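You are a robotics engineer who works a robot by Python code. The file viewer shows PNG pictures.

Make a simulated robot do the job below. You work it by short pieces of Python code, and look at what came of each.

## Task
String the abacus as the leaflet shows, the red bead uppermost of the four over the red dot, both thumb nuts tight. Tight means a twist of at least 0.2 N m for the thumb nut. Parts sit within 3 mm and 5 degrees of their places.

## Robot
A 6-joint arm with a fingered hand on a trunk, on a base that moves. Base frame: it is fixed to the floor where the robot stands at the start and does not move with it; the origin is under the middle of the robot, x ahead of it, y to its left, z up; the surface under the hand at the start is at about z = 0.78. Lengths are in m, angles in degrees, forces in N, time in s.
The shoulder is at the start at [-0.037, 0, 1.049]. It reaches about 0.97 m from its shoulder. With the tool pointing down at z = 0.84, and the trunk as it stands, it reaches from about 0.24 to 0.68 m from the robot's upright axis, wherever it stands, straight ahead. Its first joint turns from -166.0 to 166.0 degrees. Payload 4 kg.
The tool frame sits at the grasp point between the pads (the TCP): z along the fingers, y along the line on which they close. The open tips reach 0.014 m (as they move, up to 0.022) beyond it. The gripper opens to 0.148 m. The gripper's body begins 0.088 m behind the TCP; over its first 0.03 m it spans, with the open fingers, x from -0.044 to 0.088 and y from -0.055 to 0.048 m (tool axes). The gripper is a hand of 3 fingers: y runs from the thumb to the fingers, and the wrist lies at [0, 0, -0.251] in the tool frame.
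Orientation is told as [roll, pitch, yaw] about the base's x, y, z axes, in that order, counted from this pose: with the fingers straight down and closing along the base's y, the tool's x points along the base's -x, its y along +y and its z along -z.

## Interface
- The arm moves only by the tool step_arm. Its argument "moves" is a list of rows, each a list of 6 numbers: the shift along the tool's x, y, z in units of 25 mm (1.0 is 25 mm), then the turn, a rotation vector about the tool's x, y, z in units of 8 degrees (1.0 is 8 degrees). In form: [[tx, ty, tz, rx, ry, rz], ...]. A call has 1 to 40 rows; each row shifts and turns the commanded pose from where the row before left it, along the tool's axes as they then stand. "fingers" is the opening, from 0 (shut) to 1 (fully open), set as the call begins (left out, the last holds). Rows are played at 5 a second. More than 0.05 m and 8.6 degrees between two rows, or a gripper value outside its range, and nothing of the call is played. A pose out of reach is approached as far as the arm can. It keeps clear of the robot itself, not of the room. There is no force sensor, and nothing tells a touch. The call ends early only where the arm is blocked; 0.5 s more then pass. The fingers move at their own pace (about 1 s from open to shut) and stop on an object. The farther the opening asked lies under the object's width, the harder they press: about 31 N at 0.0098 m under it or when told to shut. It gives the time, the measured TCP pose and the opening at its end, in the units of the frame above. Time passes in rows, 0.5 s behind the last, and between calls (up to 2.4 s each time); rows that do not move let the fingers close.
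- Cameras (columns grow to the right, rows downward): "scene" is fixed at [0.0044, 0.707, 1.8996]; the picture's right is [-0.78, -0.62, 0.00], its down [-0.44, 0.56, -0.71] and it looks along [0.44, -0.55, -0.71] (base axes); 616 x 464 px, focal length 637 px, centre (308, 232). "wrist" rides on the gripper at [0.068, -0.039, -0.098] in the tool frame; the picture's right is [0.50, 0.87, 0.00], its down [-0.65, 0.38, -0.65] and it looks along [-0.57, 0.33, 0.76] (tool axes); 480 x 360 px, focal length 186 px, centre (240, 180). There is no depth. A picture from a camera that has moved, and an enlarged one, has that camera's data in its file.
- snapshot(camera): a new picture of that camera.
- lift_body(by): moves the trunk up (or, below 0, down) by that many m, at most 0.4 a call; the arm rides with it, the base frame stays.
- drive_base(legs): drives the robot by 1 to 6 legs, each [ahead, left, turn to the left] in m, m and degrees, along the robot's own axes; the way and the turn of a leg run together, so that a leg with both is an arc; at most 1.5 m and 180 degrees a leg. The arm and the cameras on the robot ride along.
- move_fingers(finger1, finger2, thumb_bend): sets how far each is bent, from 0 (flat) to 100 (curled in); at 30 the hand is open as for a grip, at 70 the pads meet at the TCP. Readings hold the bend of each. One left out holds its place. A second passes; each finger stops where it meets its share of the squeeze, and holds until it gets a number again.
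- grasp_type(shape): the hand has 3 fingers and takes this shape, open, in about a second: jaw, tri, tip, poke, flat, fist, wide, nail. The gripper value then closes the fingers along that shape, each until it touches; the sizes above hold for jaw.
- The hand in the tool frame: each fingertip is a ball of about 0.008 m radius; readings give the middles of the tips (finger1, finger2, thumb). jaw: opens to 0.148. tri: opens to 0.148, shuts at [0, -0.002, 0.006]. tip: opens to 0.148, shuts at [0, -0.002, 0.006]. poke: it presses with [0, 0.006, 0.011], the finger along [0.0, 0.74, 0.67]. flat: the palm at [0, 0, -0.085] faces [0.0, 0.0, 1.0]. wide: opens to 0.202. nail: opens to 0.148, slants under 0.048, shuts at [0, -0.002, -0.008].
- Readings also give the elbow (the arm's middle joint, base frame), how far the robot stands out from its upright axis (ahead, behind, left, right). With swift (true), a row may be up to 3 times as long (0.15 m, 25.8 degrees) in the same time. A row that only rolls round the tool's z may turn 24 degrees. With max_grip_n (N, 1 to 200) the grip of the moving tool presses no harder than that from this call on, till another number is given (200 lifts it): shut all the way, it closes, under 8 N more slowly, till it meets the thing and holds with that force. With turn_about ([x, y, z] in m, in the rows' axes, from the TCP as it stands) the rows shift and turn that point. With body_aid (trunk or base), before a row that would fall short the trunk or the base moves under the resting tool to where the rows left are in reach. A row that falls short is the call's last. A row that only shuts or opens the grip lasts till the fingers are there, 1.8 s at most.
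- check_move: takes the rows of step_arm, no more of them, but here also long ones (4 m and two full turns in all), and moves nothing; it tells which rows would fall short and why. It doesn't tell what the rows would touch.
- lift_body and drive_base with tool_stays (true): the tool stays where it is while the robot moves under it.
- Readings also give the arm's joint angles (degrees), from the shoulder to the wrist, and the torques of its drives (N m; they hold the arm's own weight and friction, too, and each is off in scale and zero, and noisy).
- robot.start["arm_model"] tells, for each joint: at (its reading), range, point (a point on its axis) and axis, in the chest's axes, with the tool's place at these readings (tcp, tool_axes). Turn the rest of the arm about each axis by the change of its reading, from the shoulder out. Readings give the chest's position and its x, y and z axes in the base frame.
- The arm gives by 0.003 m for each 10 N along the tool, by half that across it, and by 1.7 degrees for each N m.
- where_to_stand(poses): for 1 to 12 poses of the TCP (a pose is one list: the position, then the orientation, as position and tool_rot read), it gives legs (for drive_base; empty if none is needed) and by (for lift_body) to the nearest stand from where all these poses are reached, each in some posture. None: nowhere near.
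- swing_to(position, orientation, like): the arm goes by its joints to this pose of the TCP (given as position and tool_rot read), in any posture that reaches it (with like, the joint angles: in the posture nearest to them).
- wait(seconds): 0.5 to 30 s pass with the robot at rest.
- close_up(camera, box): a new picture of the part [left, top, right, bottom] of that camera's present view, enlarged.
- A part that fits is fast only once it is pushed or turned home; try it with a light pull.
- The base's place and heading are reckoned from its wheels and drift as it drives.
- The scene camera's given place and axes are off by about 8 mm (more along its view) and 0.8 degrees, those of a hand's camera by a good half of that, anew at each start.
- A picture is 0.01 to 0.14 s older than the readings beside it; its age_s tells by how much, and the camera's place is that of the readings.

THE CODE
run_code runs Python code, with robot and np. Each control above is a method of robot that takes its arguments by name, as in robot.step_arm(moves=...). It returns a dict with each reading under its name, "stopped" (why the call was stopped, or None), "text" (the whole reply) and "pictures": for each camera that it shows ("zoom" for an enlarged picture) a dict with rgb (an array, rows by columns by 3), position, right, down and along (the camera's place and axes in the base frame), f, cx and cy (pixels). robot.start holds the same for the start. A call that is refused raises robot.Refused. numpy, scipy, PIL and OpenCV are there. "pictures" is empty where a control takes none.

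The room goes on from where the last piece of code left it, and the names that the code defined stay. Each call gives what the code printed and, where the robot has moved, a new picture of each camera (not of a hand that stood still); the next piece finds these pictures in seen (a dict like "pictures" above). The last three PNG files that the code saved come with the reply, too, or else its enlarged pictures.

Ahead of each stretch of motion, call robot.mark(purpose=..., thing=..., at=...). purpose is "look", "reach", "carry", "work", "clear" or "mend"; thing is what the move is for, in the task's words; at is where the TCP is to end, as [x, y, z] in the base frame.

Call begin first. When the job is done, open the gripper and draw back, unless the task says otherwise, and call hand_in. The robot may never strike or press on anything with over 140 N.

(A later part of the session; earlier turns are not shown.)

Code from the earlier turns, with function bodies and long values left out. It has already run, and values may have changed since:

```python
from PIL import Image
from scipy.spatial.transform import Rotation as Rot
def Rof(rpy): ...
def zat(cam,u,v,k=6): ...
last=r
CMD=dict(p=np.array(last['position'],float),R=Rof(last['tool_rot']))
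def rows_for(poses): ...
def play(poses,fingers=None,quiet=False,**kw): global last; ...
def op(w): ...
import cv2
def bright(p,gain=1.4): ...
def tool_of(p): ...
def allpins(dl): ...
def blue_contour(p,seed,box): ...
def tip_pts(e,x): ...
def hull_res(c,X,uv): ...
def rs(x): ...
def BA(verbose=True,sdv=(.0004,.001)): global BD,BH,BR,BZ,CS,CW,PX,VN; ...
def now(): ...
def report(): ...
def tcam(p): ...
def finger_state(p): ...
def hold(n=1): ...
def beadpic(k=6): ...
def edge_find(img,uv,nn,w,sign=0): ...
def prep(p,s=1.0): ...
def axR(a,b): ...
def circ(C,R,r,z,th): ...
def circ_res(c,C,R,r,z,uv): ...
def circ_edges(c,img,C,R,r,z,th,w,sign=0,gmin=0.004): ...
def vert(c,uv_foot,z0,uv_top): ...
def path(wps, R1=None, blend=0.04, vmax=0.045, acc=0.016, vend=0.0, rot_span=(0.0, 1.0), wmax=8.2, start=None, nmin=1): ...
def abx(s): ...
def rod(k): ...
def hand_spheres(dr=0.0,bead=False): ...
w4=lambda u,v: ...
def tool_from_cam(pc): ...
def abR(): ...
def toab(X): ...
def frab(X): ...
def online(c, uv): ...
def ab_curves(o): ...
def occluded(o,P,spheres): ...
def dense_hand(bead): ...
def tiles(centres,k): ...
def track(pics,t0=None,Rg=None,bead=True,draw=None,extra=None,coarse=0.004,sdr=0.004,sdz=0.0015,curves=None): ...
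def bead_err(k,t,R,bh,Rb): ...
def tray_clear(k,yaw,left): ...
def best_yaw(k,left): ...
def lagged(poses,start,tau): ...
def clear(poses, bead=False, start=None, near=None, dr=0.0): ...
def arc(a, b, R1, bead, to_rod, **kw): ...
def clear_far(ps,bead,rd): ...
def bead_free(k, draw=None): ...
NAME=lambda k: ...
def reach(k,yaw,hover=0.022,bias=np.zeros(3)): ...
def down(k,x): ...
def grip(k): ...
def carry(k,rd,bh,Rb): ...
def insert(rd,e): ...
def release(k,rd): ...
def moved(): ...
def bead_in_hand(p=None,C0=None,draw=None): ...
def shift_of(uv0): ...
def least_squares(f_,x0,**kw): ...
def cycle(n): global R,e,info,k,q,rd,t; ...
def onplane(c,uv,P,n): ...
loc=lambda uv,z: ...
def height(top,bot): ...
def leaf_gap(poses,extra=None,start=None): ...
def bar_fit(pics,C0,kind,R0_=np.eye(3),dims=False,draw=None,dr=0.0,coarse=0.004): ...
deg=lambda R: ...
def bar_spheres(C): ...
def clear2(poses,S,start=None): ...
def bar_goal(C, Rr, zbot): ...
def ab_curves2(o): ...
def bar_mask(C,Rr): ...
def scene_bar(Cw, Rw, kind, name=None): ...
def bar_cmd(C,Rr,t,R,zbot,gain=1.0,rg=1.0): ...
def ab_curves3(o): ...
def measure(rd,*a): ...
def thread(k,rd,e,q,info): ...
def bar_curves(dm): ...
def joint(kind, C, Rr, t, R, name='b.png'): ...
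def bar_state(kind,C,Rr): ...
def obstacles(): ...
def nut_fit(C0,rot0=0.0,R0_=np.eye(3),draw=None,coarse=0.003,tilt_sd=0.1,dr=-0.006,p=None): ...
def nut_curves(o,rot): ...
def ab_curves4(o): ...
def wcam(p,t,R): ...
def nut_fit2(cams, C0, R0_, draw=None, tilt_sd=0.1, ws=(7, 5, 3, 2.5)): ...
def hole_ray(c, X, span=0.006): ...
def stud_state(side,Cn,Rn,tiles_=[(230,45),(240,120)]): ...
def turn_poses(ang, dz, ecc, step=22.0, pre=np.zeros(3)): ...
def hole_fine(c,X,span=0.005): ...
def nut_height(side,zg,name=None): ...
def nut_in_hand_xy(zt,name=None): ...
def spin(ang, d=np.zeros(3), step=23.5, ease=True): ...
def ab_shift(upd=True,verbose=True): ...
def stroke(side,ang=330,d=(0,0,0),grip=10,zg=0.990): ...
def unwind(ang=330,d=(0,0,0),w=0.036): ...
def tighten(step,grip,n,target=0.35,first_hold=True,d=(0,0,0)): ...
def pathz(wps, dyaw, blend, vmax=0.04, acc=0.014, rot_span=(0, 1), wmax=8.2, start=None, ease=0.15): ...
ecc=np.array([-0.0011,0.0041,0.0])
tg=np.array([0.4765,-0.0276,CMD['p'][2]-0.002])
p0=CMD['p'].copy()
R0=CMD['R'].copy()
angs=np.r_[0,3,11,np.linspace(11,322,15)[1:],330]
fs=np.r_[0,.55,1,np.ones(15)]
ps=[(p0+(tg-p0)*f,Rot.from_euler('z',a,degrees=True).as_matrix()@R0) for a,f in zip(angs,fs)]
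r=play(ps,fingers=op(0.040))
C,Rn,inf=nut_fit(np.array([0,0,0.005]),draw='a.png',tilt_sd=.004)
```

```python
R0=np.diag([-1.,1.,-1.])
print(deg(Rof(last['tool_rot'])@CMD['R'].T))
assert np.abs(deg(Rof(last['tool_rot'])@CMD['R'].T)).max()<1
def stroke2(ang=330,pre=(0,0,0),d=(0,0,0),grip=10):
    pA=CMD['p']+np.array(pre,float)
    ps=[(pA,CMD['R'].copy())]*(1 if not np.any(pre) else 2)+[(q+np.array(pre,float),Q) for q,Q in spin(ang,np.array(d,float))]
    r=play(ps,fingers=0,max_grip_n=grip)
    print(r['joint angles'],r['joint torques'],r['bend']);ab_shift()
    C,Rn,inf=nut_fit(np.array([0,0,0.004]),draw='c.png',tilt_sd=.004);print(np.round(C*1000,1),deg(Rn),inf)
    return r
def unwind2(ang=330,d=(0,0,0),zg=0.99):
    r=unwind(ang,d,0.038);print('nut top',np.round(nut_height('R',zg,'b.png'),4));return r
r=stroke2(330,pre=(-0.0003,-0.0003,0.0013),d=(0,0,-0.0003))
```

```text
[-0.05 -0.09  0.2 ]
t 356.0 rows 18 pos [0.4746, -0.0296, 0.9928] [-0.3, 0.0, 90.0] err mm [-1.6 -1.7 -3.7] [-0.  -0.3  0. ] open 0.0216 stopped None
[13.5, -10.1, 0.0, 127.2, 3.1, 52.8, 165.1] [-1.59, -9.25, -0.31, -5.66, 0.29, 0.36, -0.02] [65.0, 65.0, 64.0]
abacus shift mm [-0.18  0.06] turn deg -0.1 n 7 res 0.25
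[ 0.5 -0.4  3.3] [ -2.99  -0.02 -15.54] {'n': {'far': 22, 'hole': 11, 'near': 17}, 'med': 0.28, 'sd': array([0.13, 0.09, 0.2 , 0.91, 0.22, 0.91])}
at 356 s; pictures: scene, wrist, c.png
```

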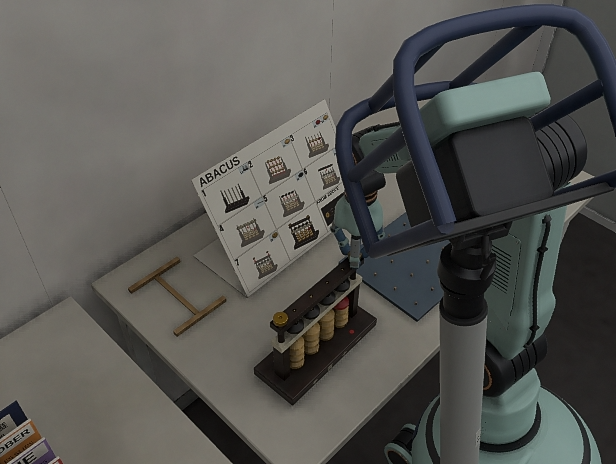

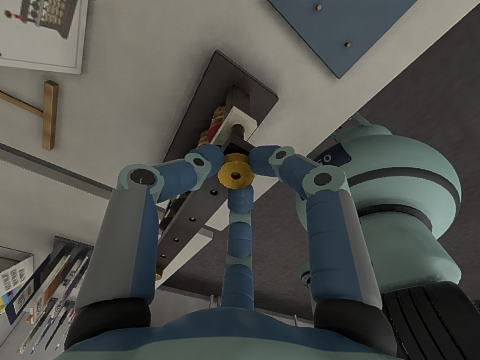

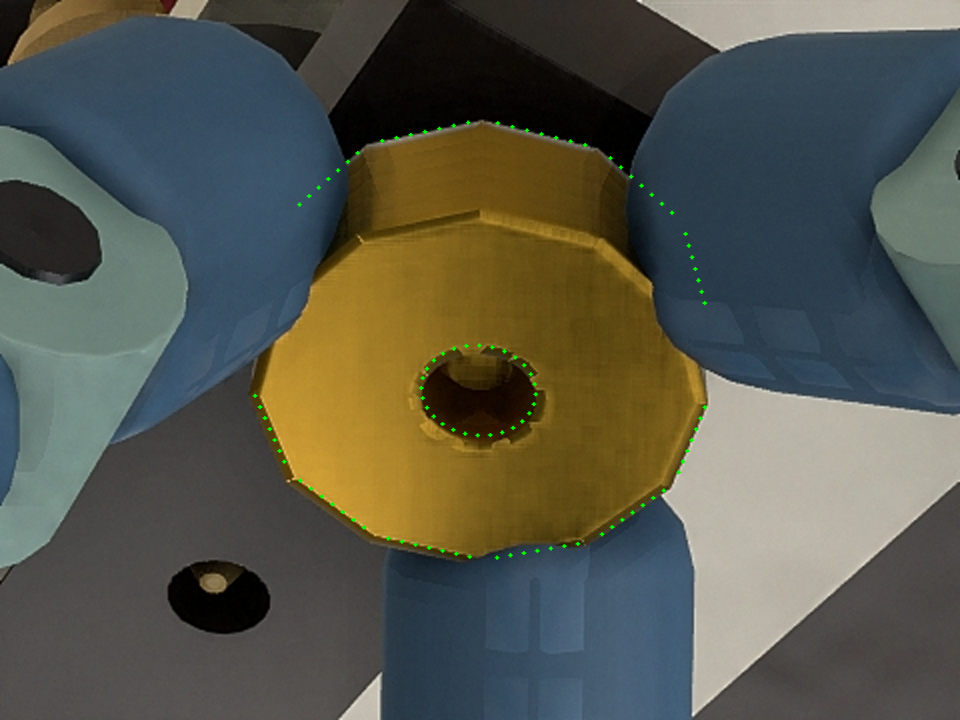

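```python
r=unwind2(330,(0.0002,0.0003,0.0003),0.9904)
r=stroke2(330)
```

```text
t 360.4 rows 17 pos [0.4751, -0.0278, 0.995] [-0.2, 0.0, 60.3] err mm [-1.3 -0.2 -1.8] [-0.1  -0.17  0.3 ] open 0.0394 stopped None
[13.2, -10.2, 0.0, 127.0, 2.8, 53.0, -165.0] [0.4, -7.66, -0.07, -5.89, 0.06, -0.06, -0.01] [60.0, 60.0, 59.0]
abacus shift mm [-0.18  0.07] turn deg -0.11 n 7 res 0.26
[ 1.5 -1.1  3.6] [ -0.02  -2.69 -13.99] {'n': {'far': 37, 'hole': 17, 'near': 28}, 'med': 0.27, 'sd': array([0.1 , 0.06, 0.18, 0.22, 0.5 , 0.65])}
nut top [ 0.9904 -0.0001  0.9667]
t 365.2 rows 17 pos [0.4755, -0.0287, 0.9941] [-0.1, -0.1, 89.8] err mm [-0.9 -1.1 -2.7] [ 0.1 -0.1 -0.2] open 0.0228 stopped None
[13.3, -10.1, 0.0, 127.0, 2.9, 53.1, 165.3] [-0.23, -9.14, -0.28, -7.2, 0.26, -0.25, 0.02] [65.0, 65.0, 63.0]
abacus shift mm [-0.18  0.09] turn deg -0.11 n 7 res 0.14
[ 0.8 -0.8  5.2] [-3.09  0.02 10.95] {'n': {'far': 26, 'hole': 10, 'near': 19}, 'med': 0.39, 'sd': array([0.14, 0.09, 0.22, 0.77, 0.22, 0.92])}
at 365 s; pictures: scene, wrist, a.png, b.png, c.png
```

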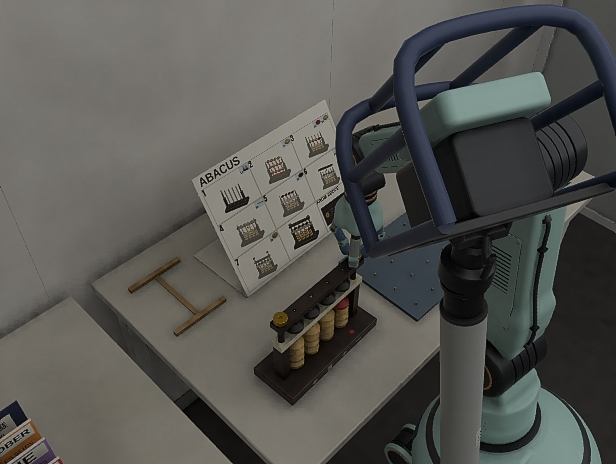

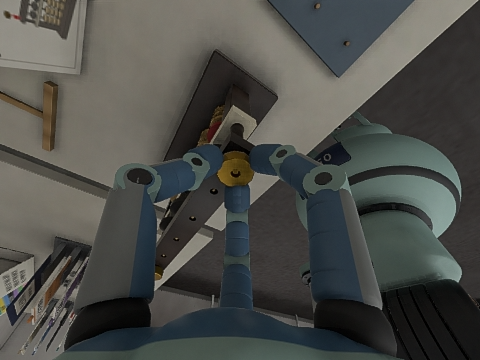

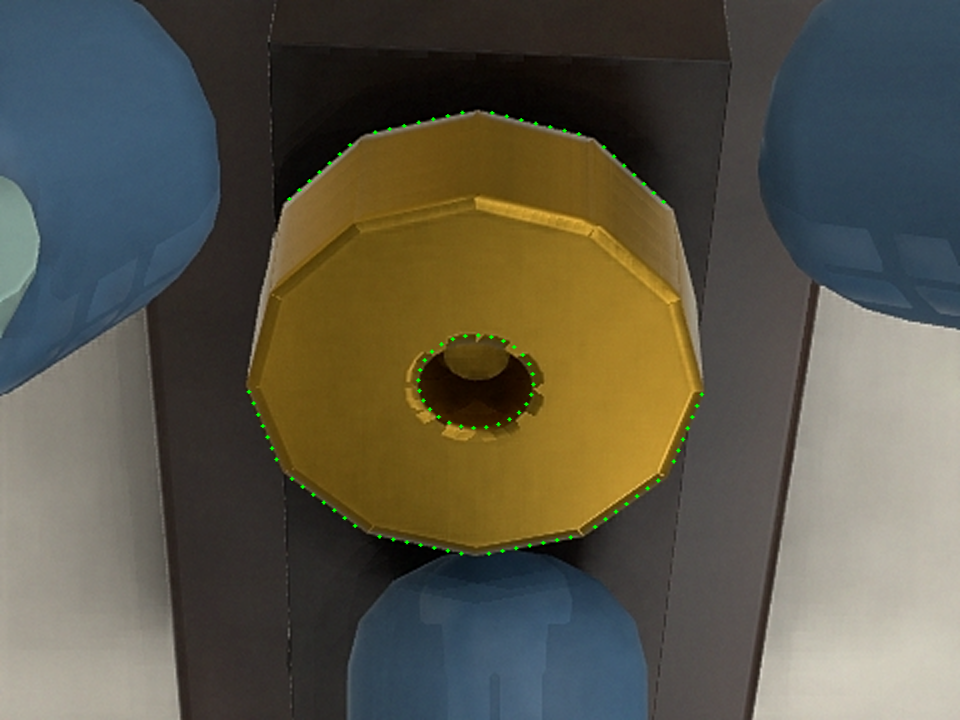

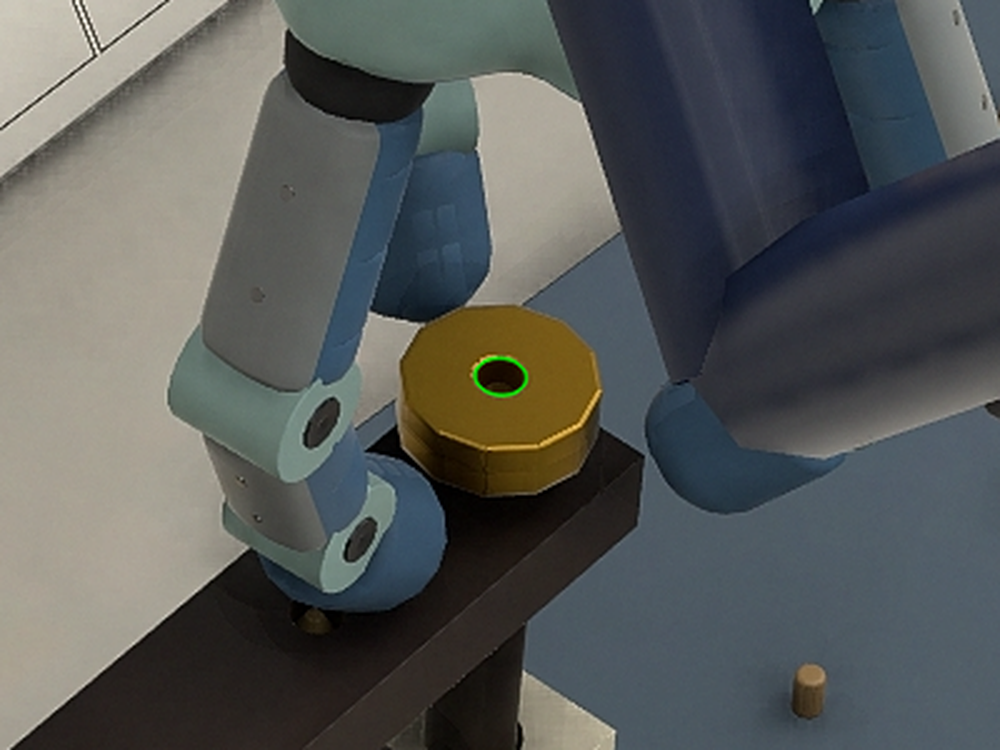

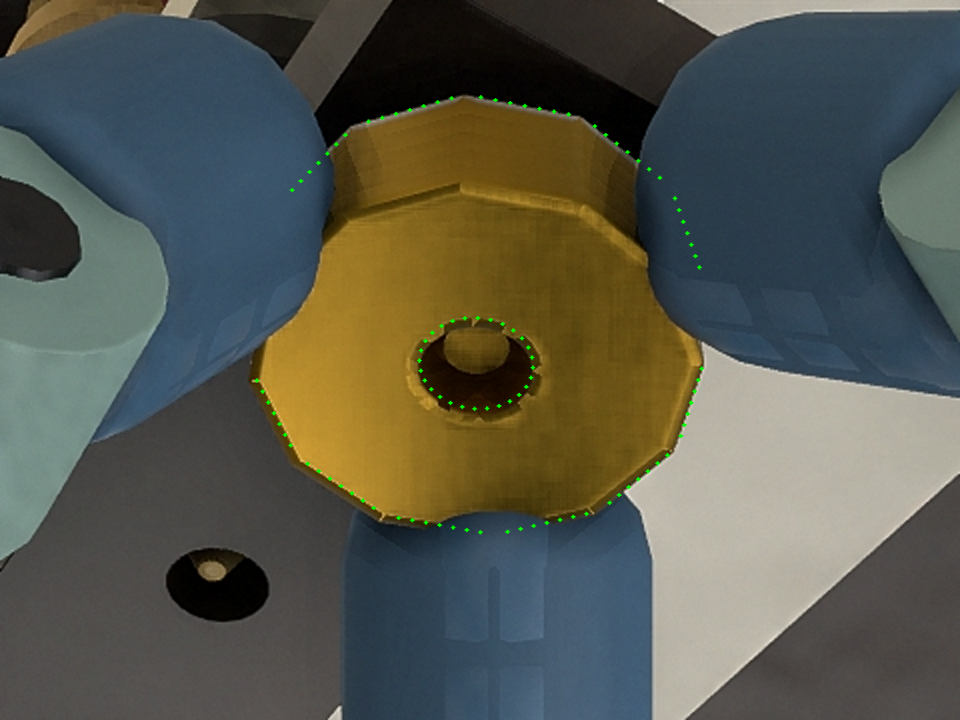

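```python
r=unwind2(319,(0,0,-0.0010),0.9895)
r=stroke2(322,d=(0,0,-0.0003),grip=8)
```

```text
t 369.4 rows 16 pos [0.4755, -0.0295, 0.9939] [-0.1, 0.2, 49.3] err mm [-0.9 -1.9 -1.9] [-0.22  0.06  0.3 ] open 0.0379 stopped None
[13.2, -9.9, 0.0, 127.1, 2.7, 52.9, -153.8] [-0.82, -7.62, -0.18, -6.06, -0.08, -0.05, 0.01] [60.0, 60.0, 60.0]
abacus shift mm [-0.18  0.09] turn deg -0.11 n 7 res 0.14
[ 0.7 -0.8  3.2] [-1.74 -2.62  1.2 ] {'n': {'far': 40, 'hole': 17, 'near': 35}, 'med': 0.31, 'sd': array([0.1 , 0.07, 0.17, 0.53, 0.51, 0.63])}
nut top [ 0.9895 -0.0001  1.    ]
t 373.8 rows 16 pos [0.476, -0.0295, 0.9921] [-0.4, 0.2, 87.0] err mm [-0.4 -1.9 -3.4] [-0.22 -0.39  0.  ] open 0.022 stopped None
[13.2, -10.1, 0.0, 127.3, 2.8, 52.4, 168.4] [-0.99, -9.37, -0.08, -5.88, 0.46, 0.17, 0.0] [64.0, 65.0, 64.0]
abacus shift mm [-0.19  0.09] turn deg -0.11 n 7 res 0.13
[ 1.5 -0.5  2.6] [ 0.03  2.69 -1.91] {'n': {'far': 21, 'hole': 26, 'near': 19}, 'med': 0.68, 'sd': array([0.2 , 0.12, 0.32, 0.23, 0.58, 1.29])}
at 374 s; pictures: scene, wrist, a.png, b.png, c.png
```

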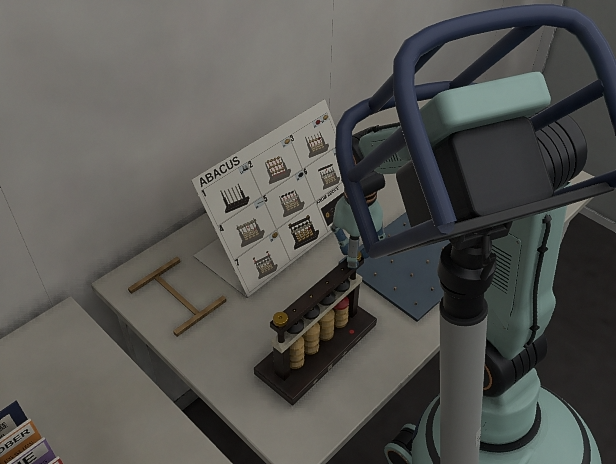

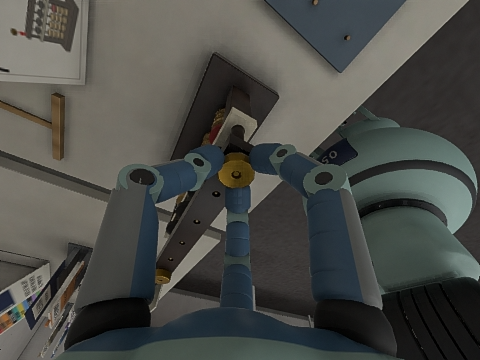

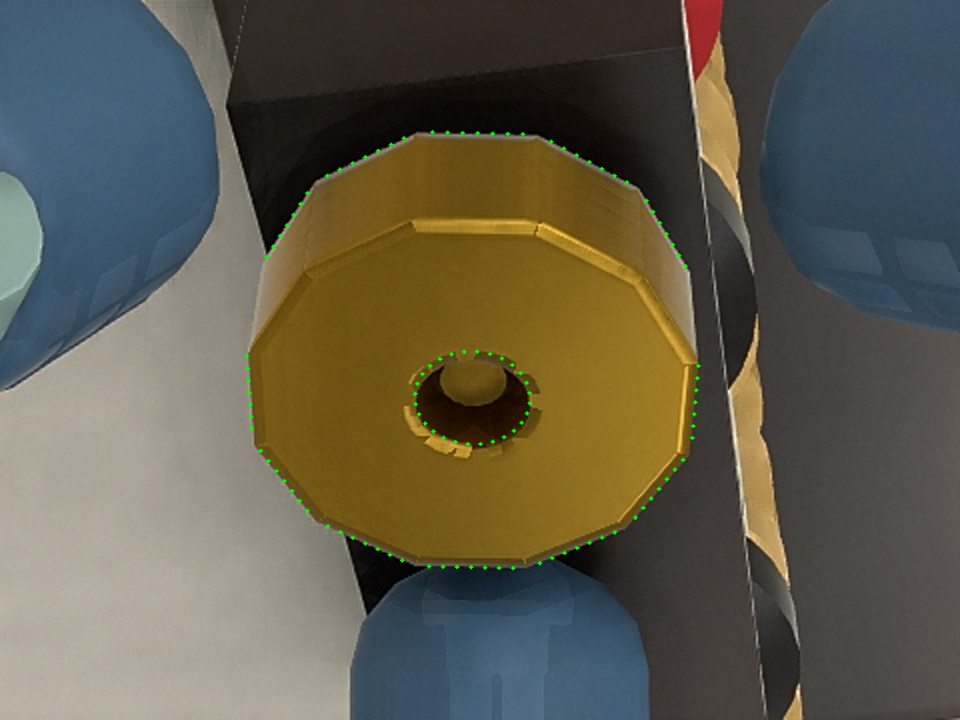

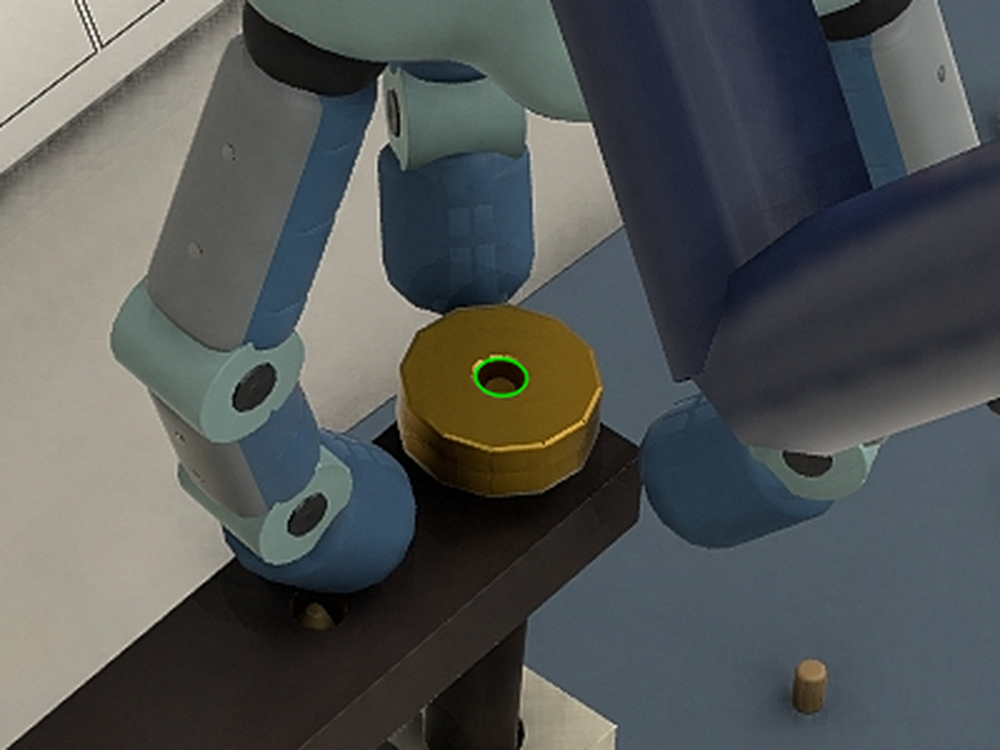

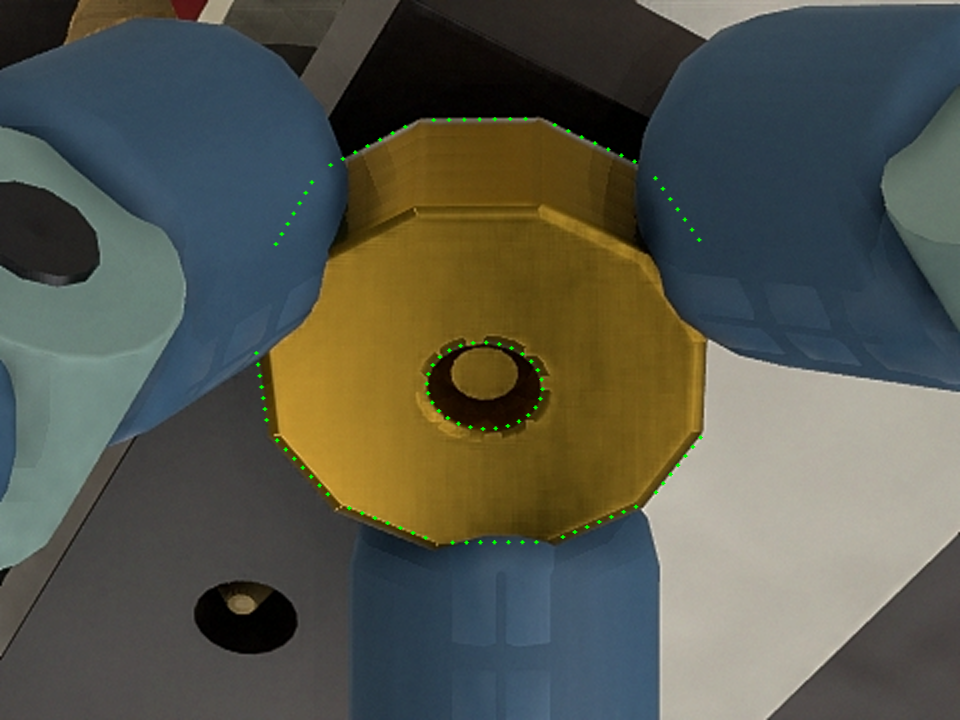

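```python
r=unwind2(328,(0,0.0003,0.0003),0.9886)
r=stroke2(180,grip=8)
```

```text
t 378.1 rows 16 pos [0.475, -0.0285, 0.9947] [0.1, -0.2, 55.4] err mm [-1.4 -1.2 -1.1] [ 0.22 -0.03  0.4 ] open 0.0374 stopped None
[13.3, -10.0, 0.0, 127.0, 3.1, 53.0, -160.3] [-0.13, -8.13, -0.31, -5.86, -0.05, -0.18, 0.0] [60.0, 60.0, 60.0]
abacus shift mm [-0.19  0.09] turn deg -0.11 n 7 res 0.13
[ 1.4 -0.8  4.5] [-0.05 -2.78 -2.78] {'n': {'far': 39, 'hole': 20, 'near': 35}, 'med': 0.3, 'sd': array([0.1 , 0.06, 0.18, 0.22, 0.47, 0.61])}
nut top [ 0.9885 -0.0001  0.9833]
t 381.4 rows 10 pos [0.4753, -0.0284, 0.9944] [0.1, -0.1, -125.1] err mm [-1.1 -1.1 -1.4] [-0.14 -0.02 -0.1 ] open 0.0204 stopped None
[13.1, -10.1, 0.0, 127.2, 2.7, 52.7, 20.7] [-0.73, -9.2, -0.26, -5.59, -0.03, 0.29, -0.01] [64.0, 64.0, 65.0]
abacus shift mm [-0.19  0.09] turn deg -0.11 n 7 res 0.13
[1.7 0.4 3.2] [ 0.06  0.09 -6.08] {'n': {'far': 1, 'hole': 25, 'near': 17}, 'med': 0.51, 'sd': array([0.2 , 0.12, 0.33, 0.25, 0.29, 1.3 ])}
at 381 s; pictures: scene, wrist, a.png, b.png, c.png
```

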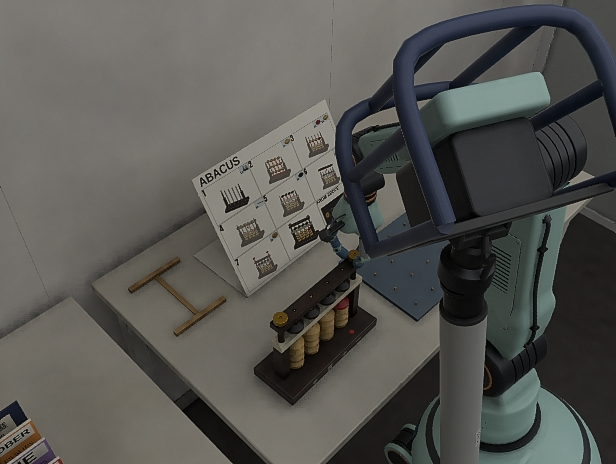

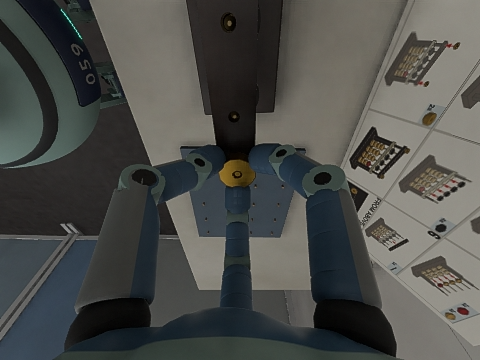

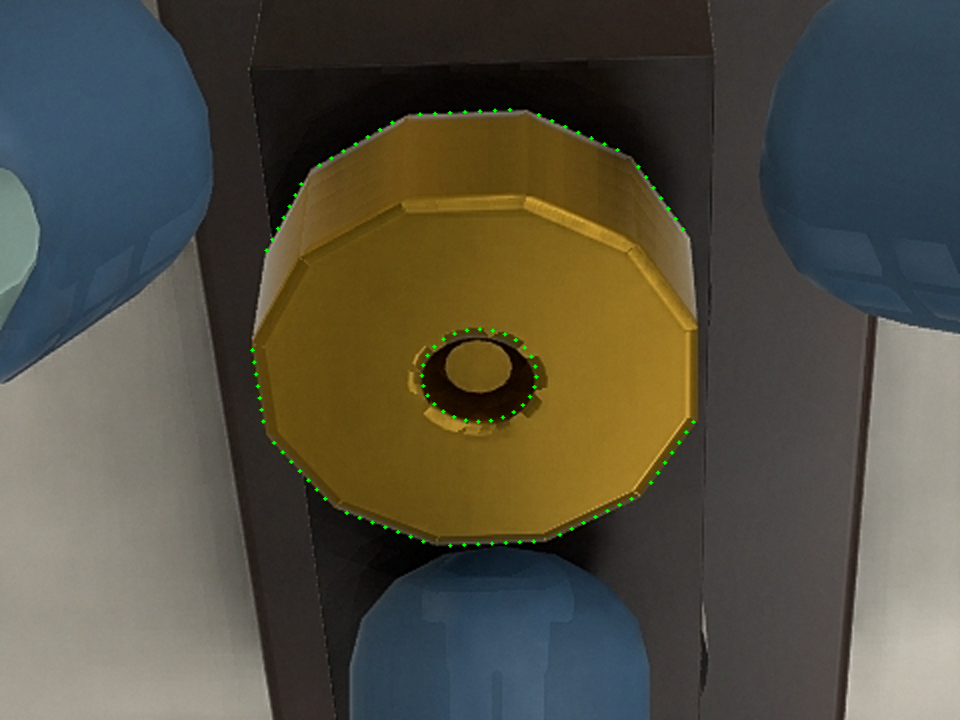

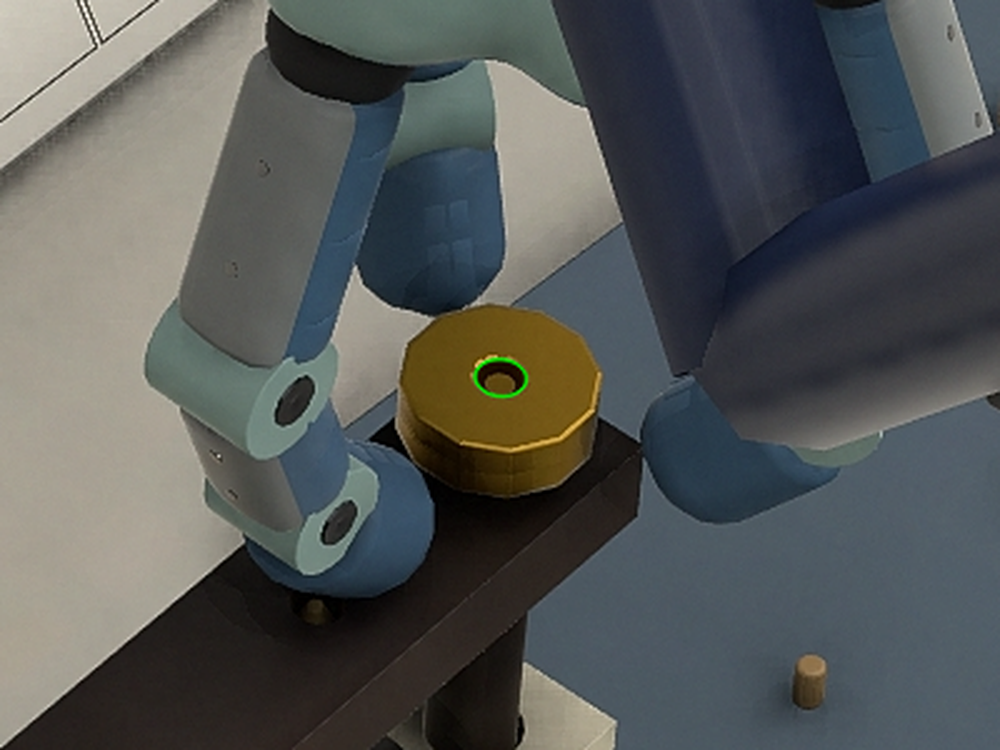

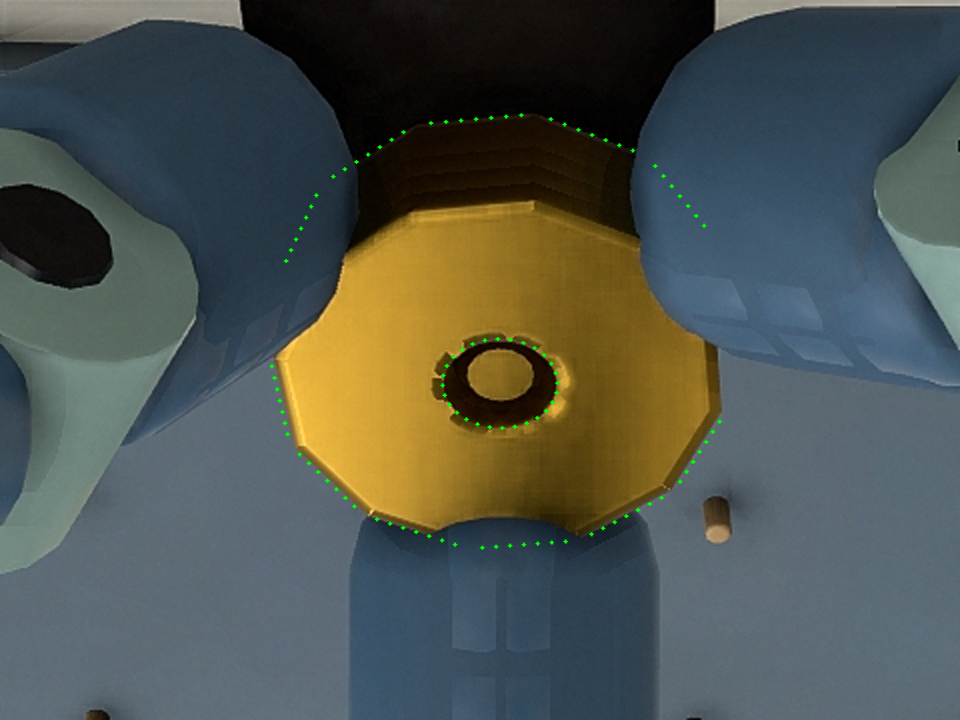

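```python
x0=ab_shift(verbose=False);tot=0;tq=0
for k in range(7):
    step=36 if tq<0.08 else float(np.clip((0.37-tq)/0.0052,8,36))
    step=min(step,168-last['joint angles'][6])
    r=play((hold() if k==0 else [])+spin(step),fingers=0,max_grip_n=24,quiet=True);tot+=step
    x=ab_shift(verbose=False);tq=r['joint torques'][6];yw=Rot.from_matrix(Rof(r['tool_rot'])@CMD['R'].T).as_rotvec(degrees=True)[2]
    C,Rn,inf=nut_fit(np.array([0,0,0.0055]),draw='a.png',tilt_sd=.004,coarse=.002)
    print(round(tot),'tq',tq,'yaw lag',round(yw,2),'abacus turn',round(np.degrees(x[2]-x0[2]),2),np.round((x-x0)[:2]*1000,2),r['bend'],r['position'],'j7',r['joint angles'][6],'nut',np.round(C*1000,1),deg(Rn)[2],inf['med'])
    if tq>0.32 or abs(np.degrees(x[2]-x0[2]))>0.8 or r['joint angles'][6]>165: break
```

```text
36 tq 0.06 yaw lag 0.3 abacus turn -0.0 [-0.01 -0.  ] [65.0, 65.0, 65.0] [0.4759, -0.0288, 0.9934] j7 56.1 nut [1.3 1.  3.5] -7.25 0.46
72 tq 0.11 yaw lag 0.3 abacus turn -0.03 [-0.02 -0.05] [65.0, 65.0, 65.0] [0.4757, -0.0292, 0.9934] j7 91.4 nut [2.  0.1 2.1] -11.04 0.52
108 tq 0.2 yaw lag 0.7 abacus turn -0.32 [-0.43 -0.12] [66.0, 65.0, 65.0] [0.4754, -0.0292, 0.9932] j7 127.2 nut [0.5 1.1 5. ] 5.87 0.43
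141 tq 0.4 yaw lag 0.99 abacus turn -0.55 [-0.64 -0.02] [65.0, 66.0, 65.0] [0.4753, -0.0283, 0.9928] j7 160.0 nut [1.  1.1 5.2] -9.2 0.5
at 385 s; pictures: scene, wrist, a.png
```

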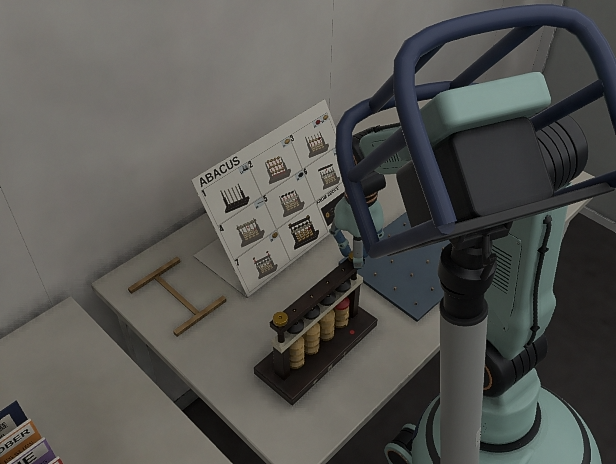

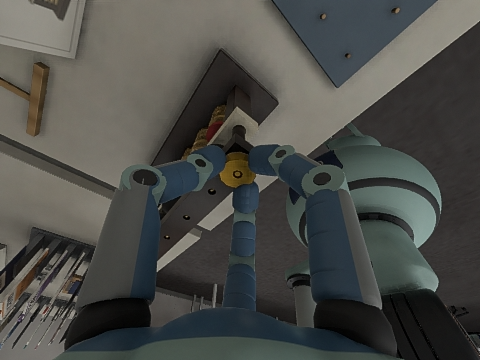

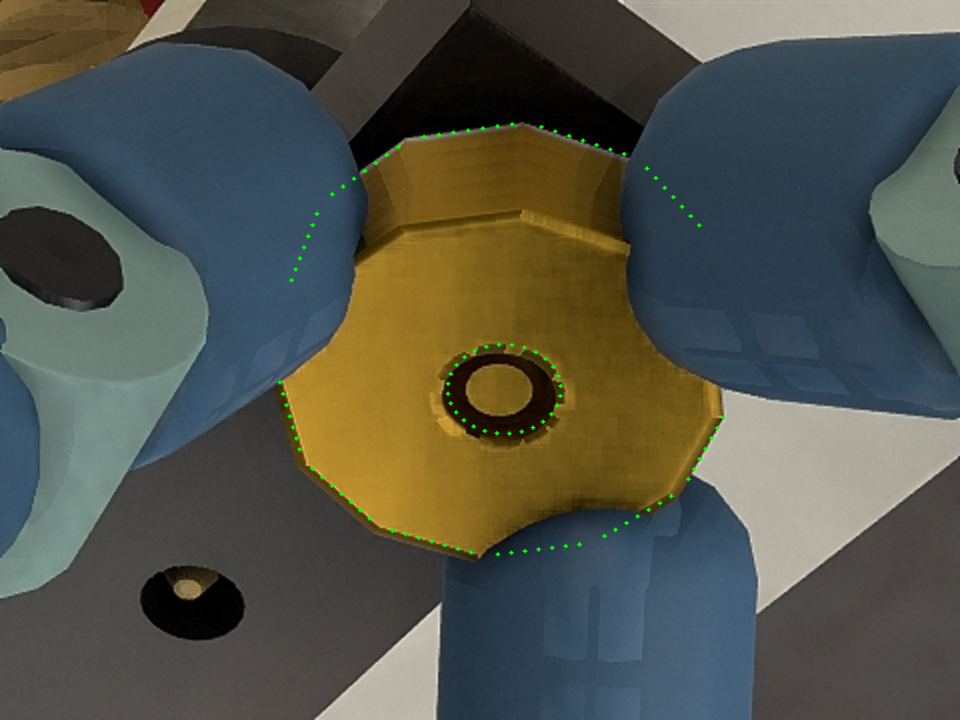

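```python
pA=CMD['p']+[0,0,0.045];pB=np.array([0.45,-0.13,1.12])
robot.mark(purpose='clear',thing='right thumb nut',at=[float(x) for x in pB])
r=play(hold()+path([pA],acc=0.012),fingers=op(0.042))
print(r['joint torques'],r['bend'])
ps=path([pA+[0,0,.04],pB],blend=.035,acc=0.012)
print(robot.check_move(moves=rows_for(ps))['text'])
r=play(ps,fingers=1.0)
ab_shift()
print('L',np.round(nut_height('L',0.9877),4),'R',np.round(nut_height('R',0.9877),4))
c=robot.close_up(camera='scene',box=[235,240,400,410])['pictures']['zoom'];Image.fromarray(cv2.resize(bright(c,1.6),None,fx=2,fy=2,interpolation=cv2.INTER_CUBIC)).save('a.png')
c=zat('scene',345,285,6);Image.fromarray(cv2.resize(bright(c,1.6),None,fx=2,fy=2,interpolation=cv2.INTER_CUBIC)).save('b.png')
c=zat('scene',305,228,6);Image.fromarray(cv2.resize(bright(c,1.3),None,fx=2,fy=2,interpolation=cv2.INTER_CUBIC)).save('c.png')
```

```text
t 387.2 rows 5 pos [0.4755, -0.0284, 1.0394] [-0.4, 0.2, 94.7] err mm [-0.9 -1.1 -1.4] [-0.17 -0.41  0.39] open 0.0414 stopped None
[-0.55, -6.65, -0.43, -6.49, -0.05, -0.14, 0.02] [59.0, 59.0, 59.0]
would fall short: row 5, 6, 7 (row 5: the arm would meet the robot's body; short by 0.013 m and 0.0 degrees; the last pose is in reach with the trunk moved by 0.05 m; with body_aid the robot looks for a place from which the rows are in reach)
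fingertips at the last pose, as now bent (base frame): [[0.437, -0.157, 1.112], [0.434, -0.108, 1.112], [0.478, -0.129, 1.112]]
t 388.7 rows 7 pos [0.4585, -0.0971, 1.1037] [-0.4, 0.1, 94.7] err mm [  8.5  32.9 -16.3] [-0.07 -0.41  0.39] open 0.1478 stopped None
abacus shift mm [-0.83  0.08] turn deg -0.66 n 7 res 0.15
L [ 0.9878 -0.0001  1.    ] R [ 0.988  -0.0003  0.9833]
at 389 s; pictures: scene, wrist, a.png, b.png, c.png
```

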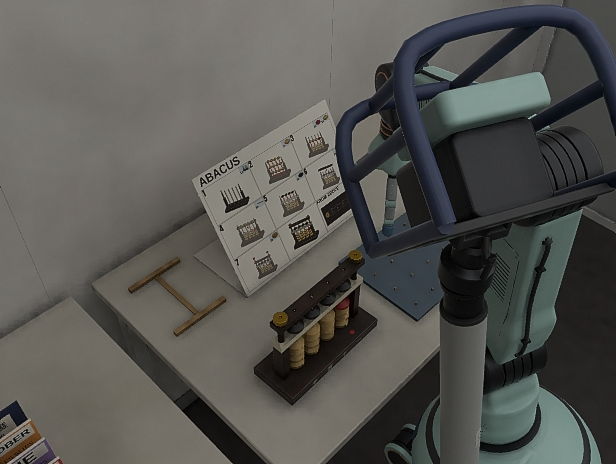

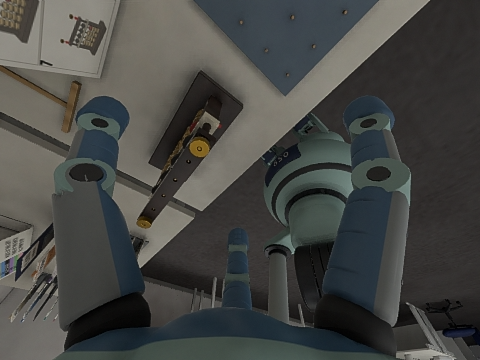

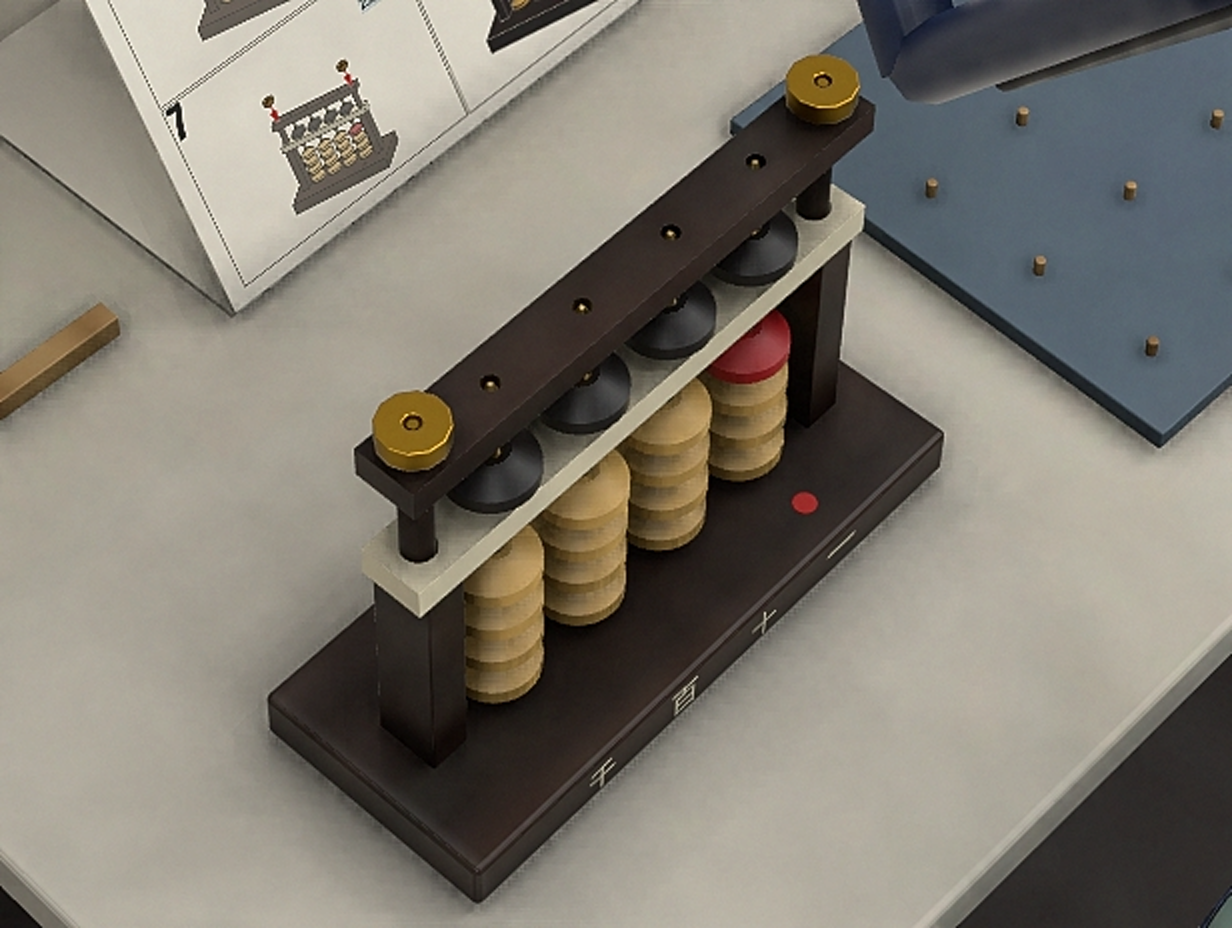

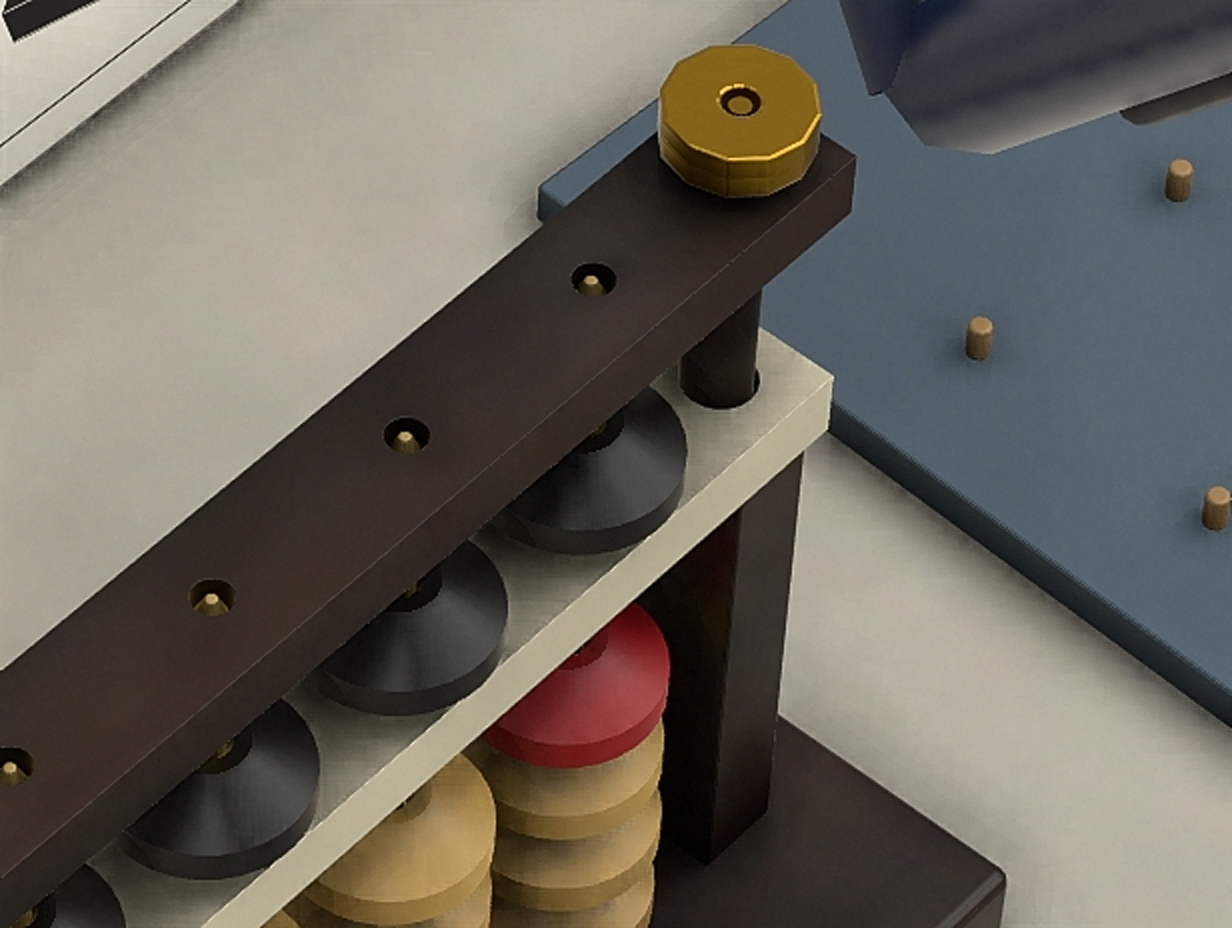

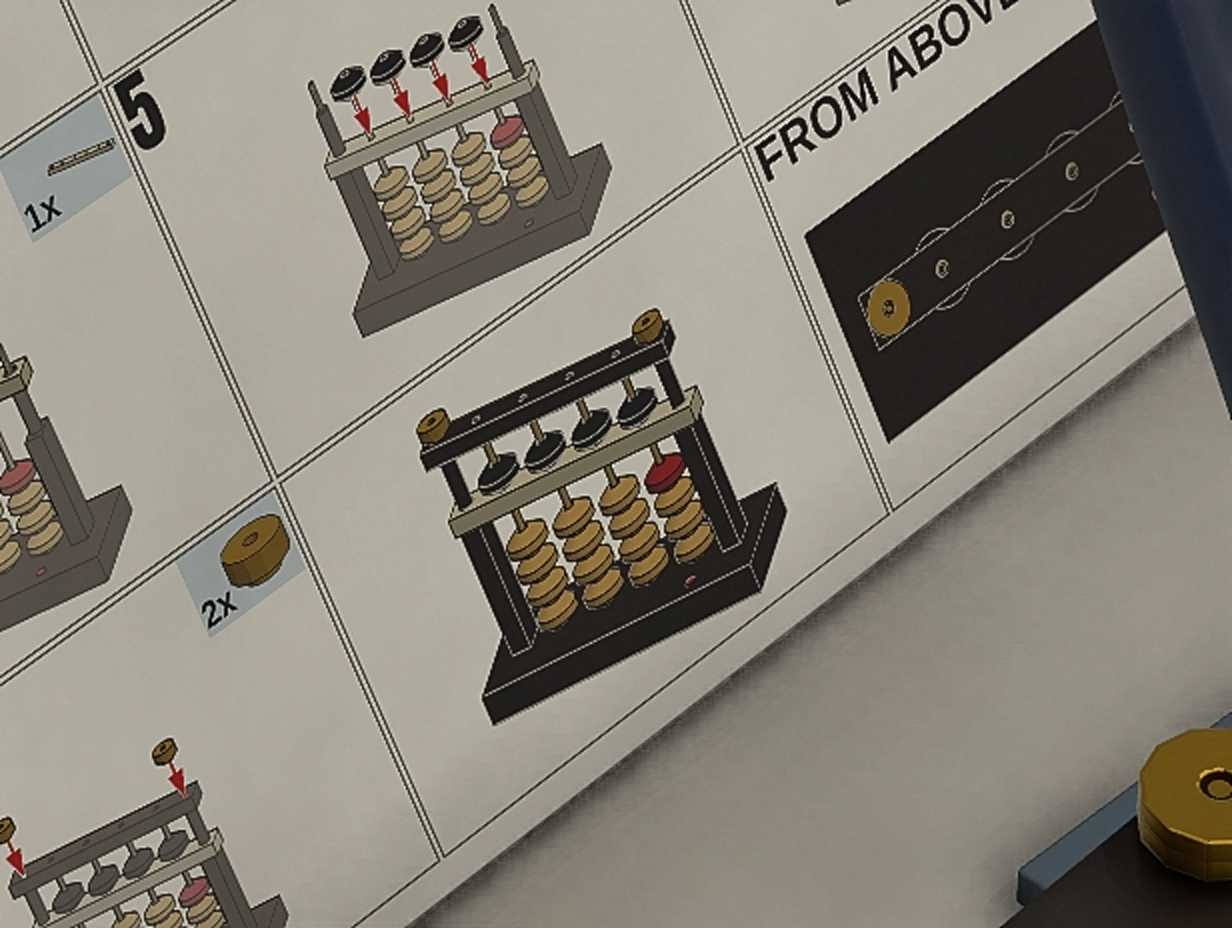

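```python
print(last['text'])
print(np.round(CMD['p'],4))
c=zat('scene',300,345,6);Image.fromarray(cv2.resize(bright(c,1.6),None,fx=2,fy=2,interpolation=cv2.INTER_CUBIC)).save('a.png')
c=zat('wrist',185,165,3);Image.fromarray(cv2.resize(bright(c,1.6),None,fx=2,fy=2,interpolation=cv2.INTER_CUBIC)).save('b.png')
c=robot.close_up(camera='scene',box=[320,40,480,260])['pictures']['zoom'];Image.fromarray(cv2.resize(bright(c,1.4),None,fx=2,fy=2,interpolation=cv2.INTER_CUBIC)).save('c.png')
```

```text
clock: 388.7
position: [0.4585, -0.0971, 1.1037]
tool_rot: [-0.4, 0.1, 94.7]
opening: 0.1478
shape: jaw
bend: [30.0, 30.0, 30.0]
fingertips: [[0.0707, 0.0407, 0.0065], [-0.071, 0.0408, 0.0064], [-0.0001, -0.082, 0.0058]]
joint angles: [28.6, -15.4, 0.0, 114.1, 5.3, 71.9, 145.6]
joint torques: [-0.28, -6.72, -0.28, -6.53, -0.03, -0.24, -0.01]
elbow: [0.1562, 0.0679, 1.4235]
out of reach, approached as far as the arm can: row 5 (row 5: the arm would meet the robot's body; short by 0.016 m and 0.0 degrees)
joints allow a turn about the tool's z of: [20.0, -310.0]
trunk travel left (down, up): [-0.2, 0.117]
robot x, y, heading: [0.1803, 0.0411, 0.1]
stands out: [0.366, 0.309, 0.357, 0.26]
chest position: [0.1158, 0.0391, 1.0536]
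chest axes: [[0.9839, 0.0017, -0.1788], [-0.0017, 1.0, -0.0001], [0.1788, 0.0004, 0.9839]]
[ 0.45 -0.13  1.12]
at 389 s; pictures: a.png, b.png, c.png
```

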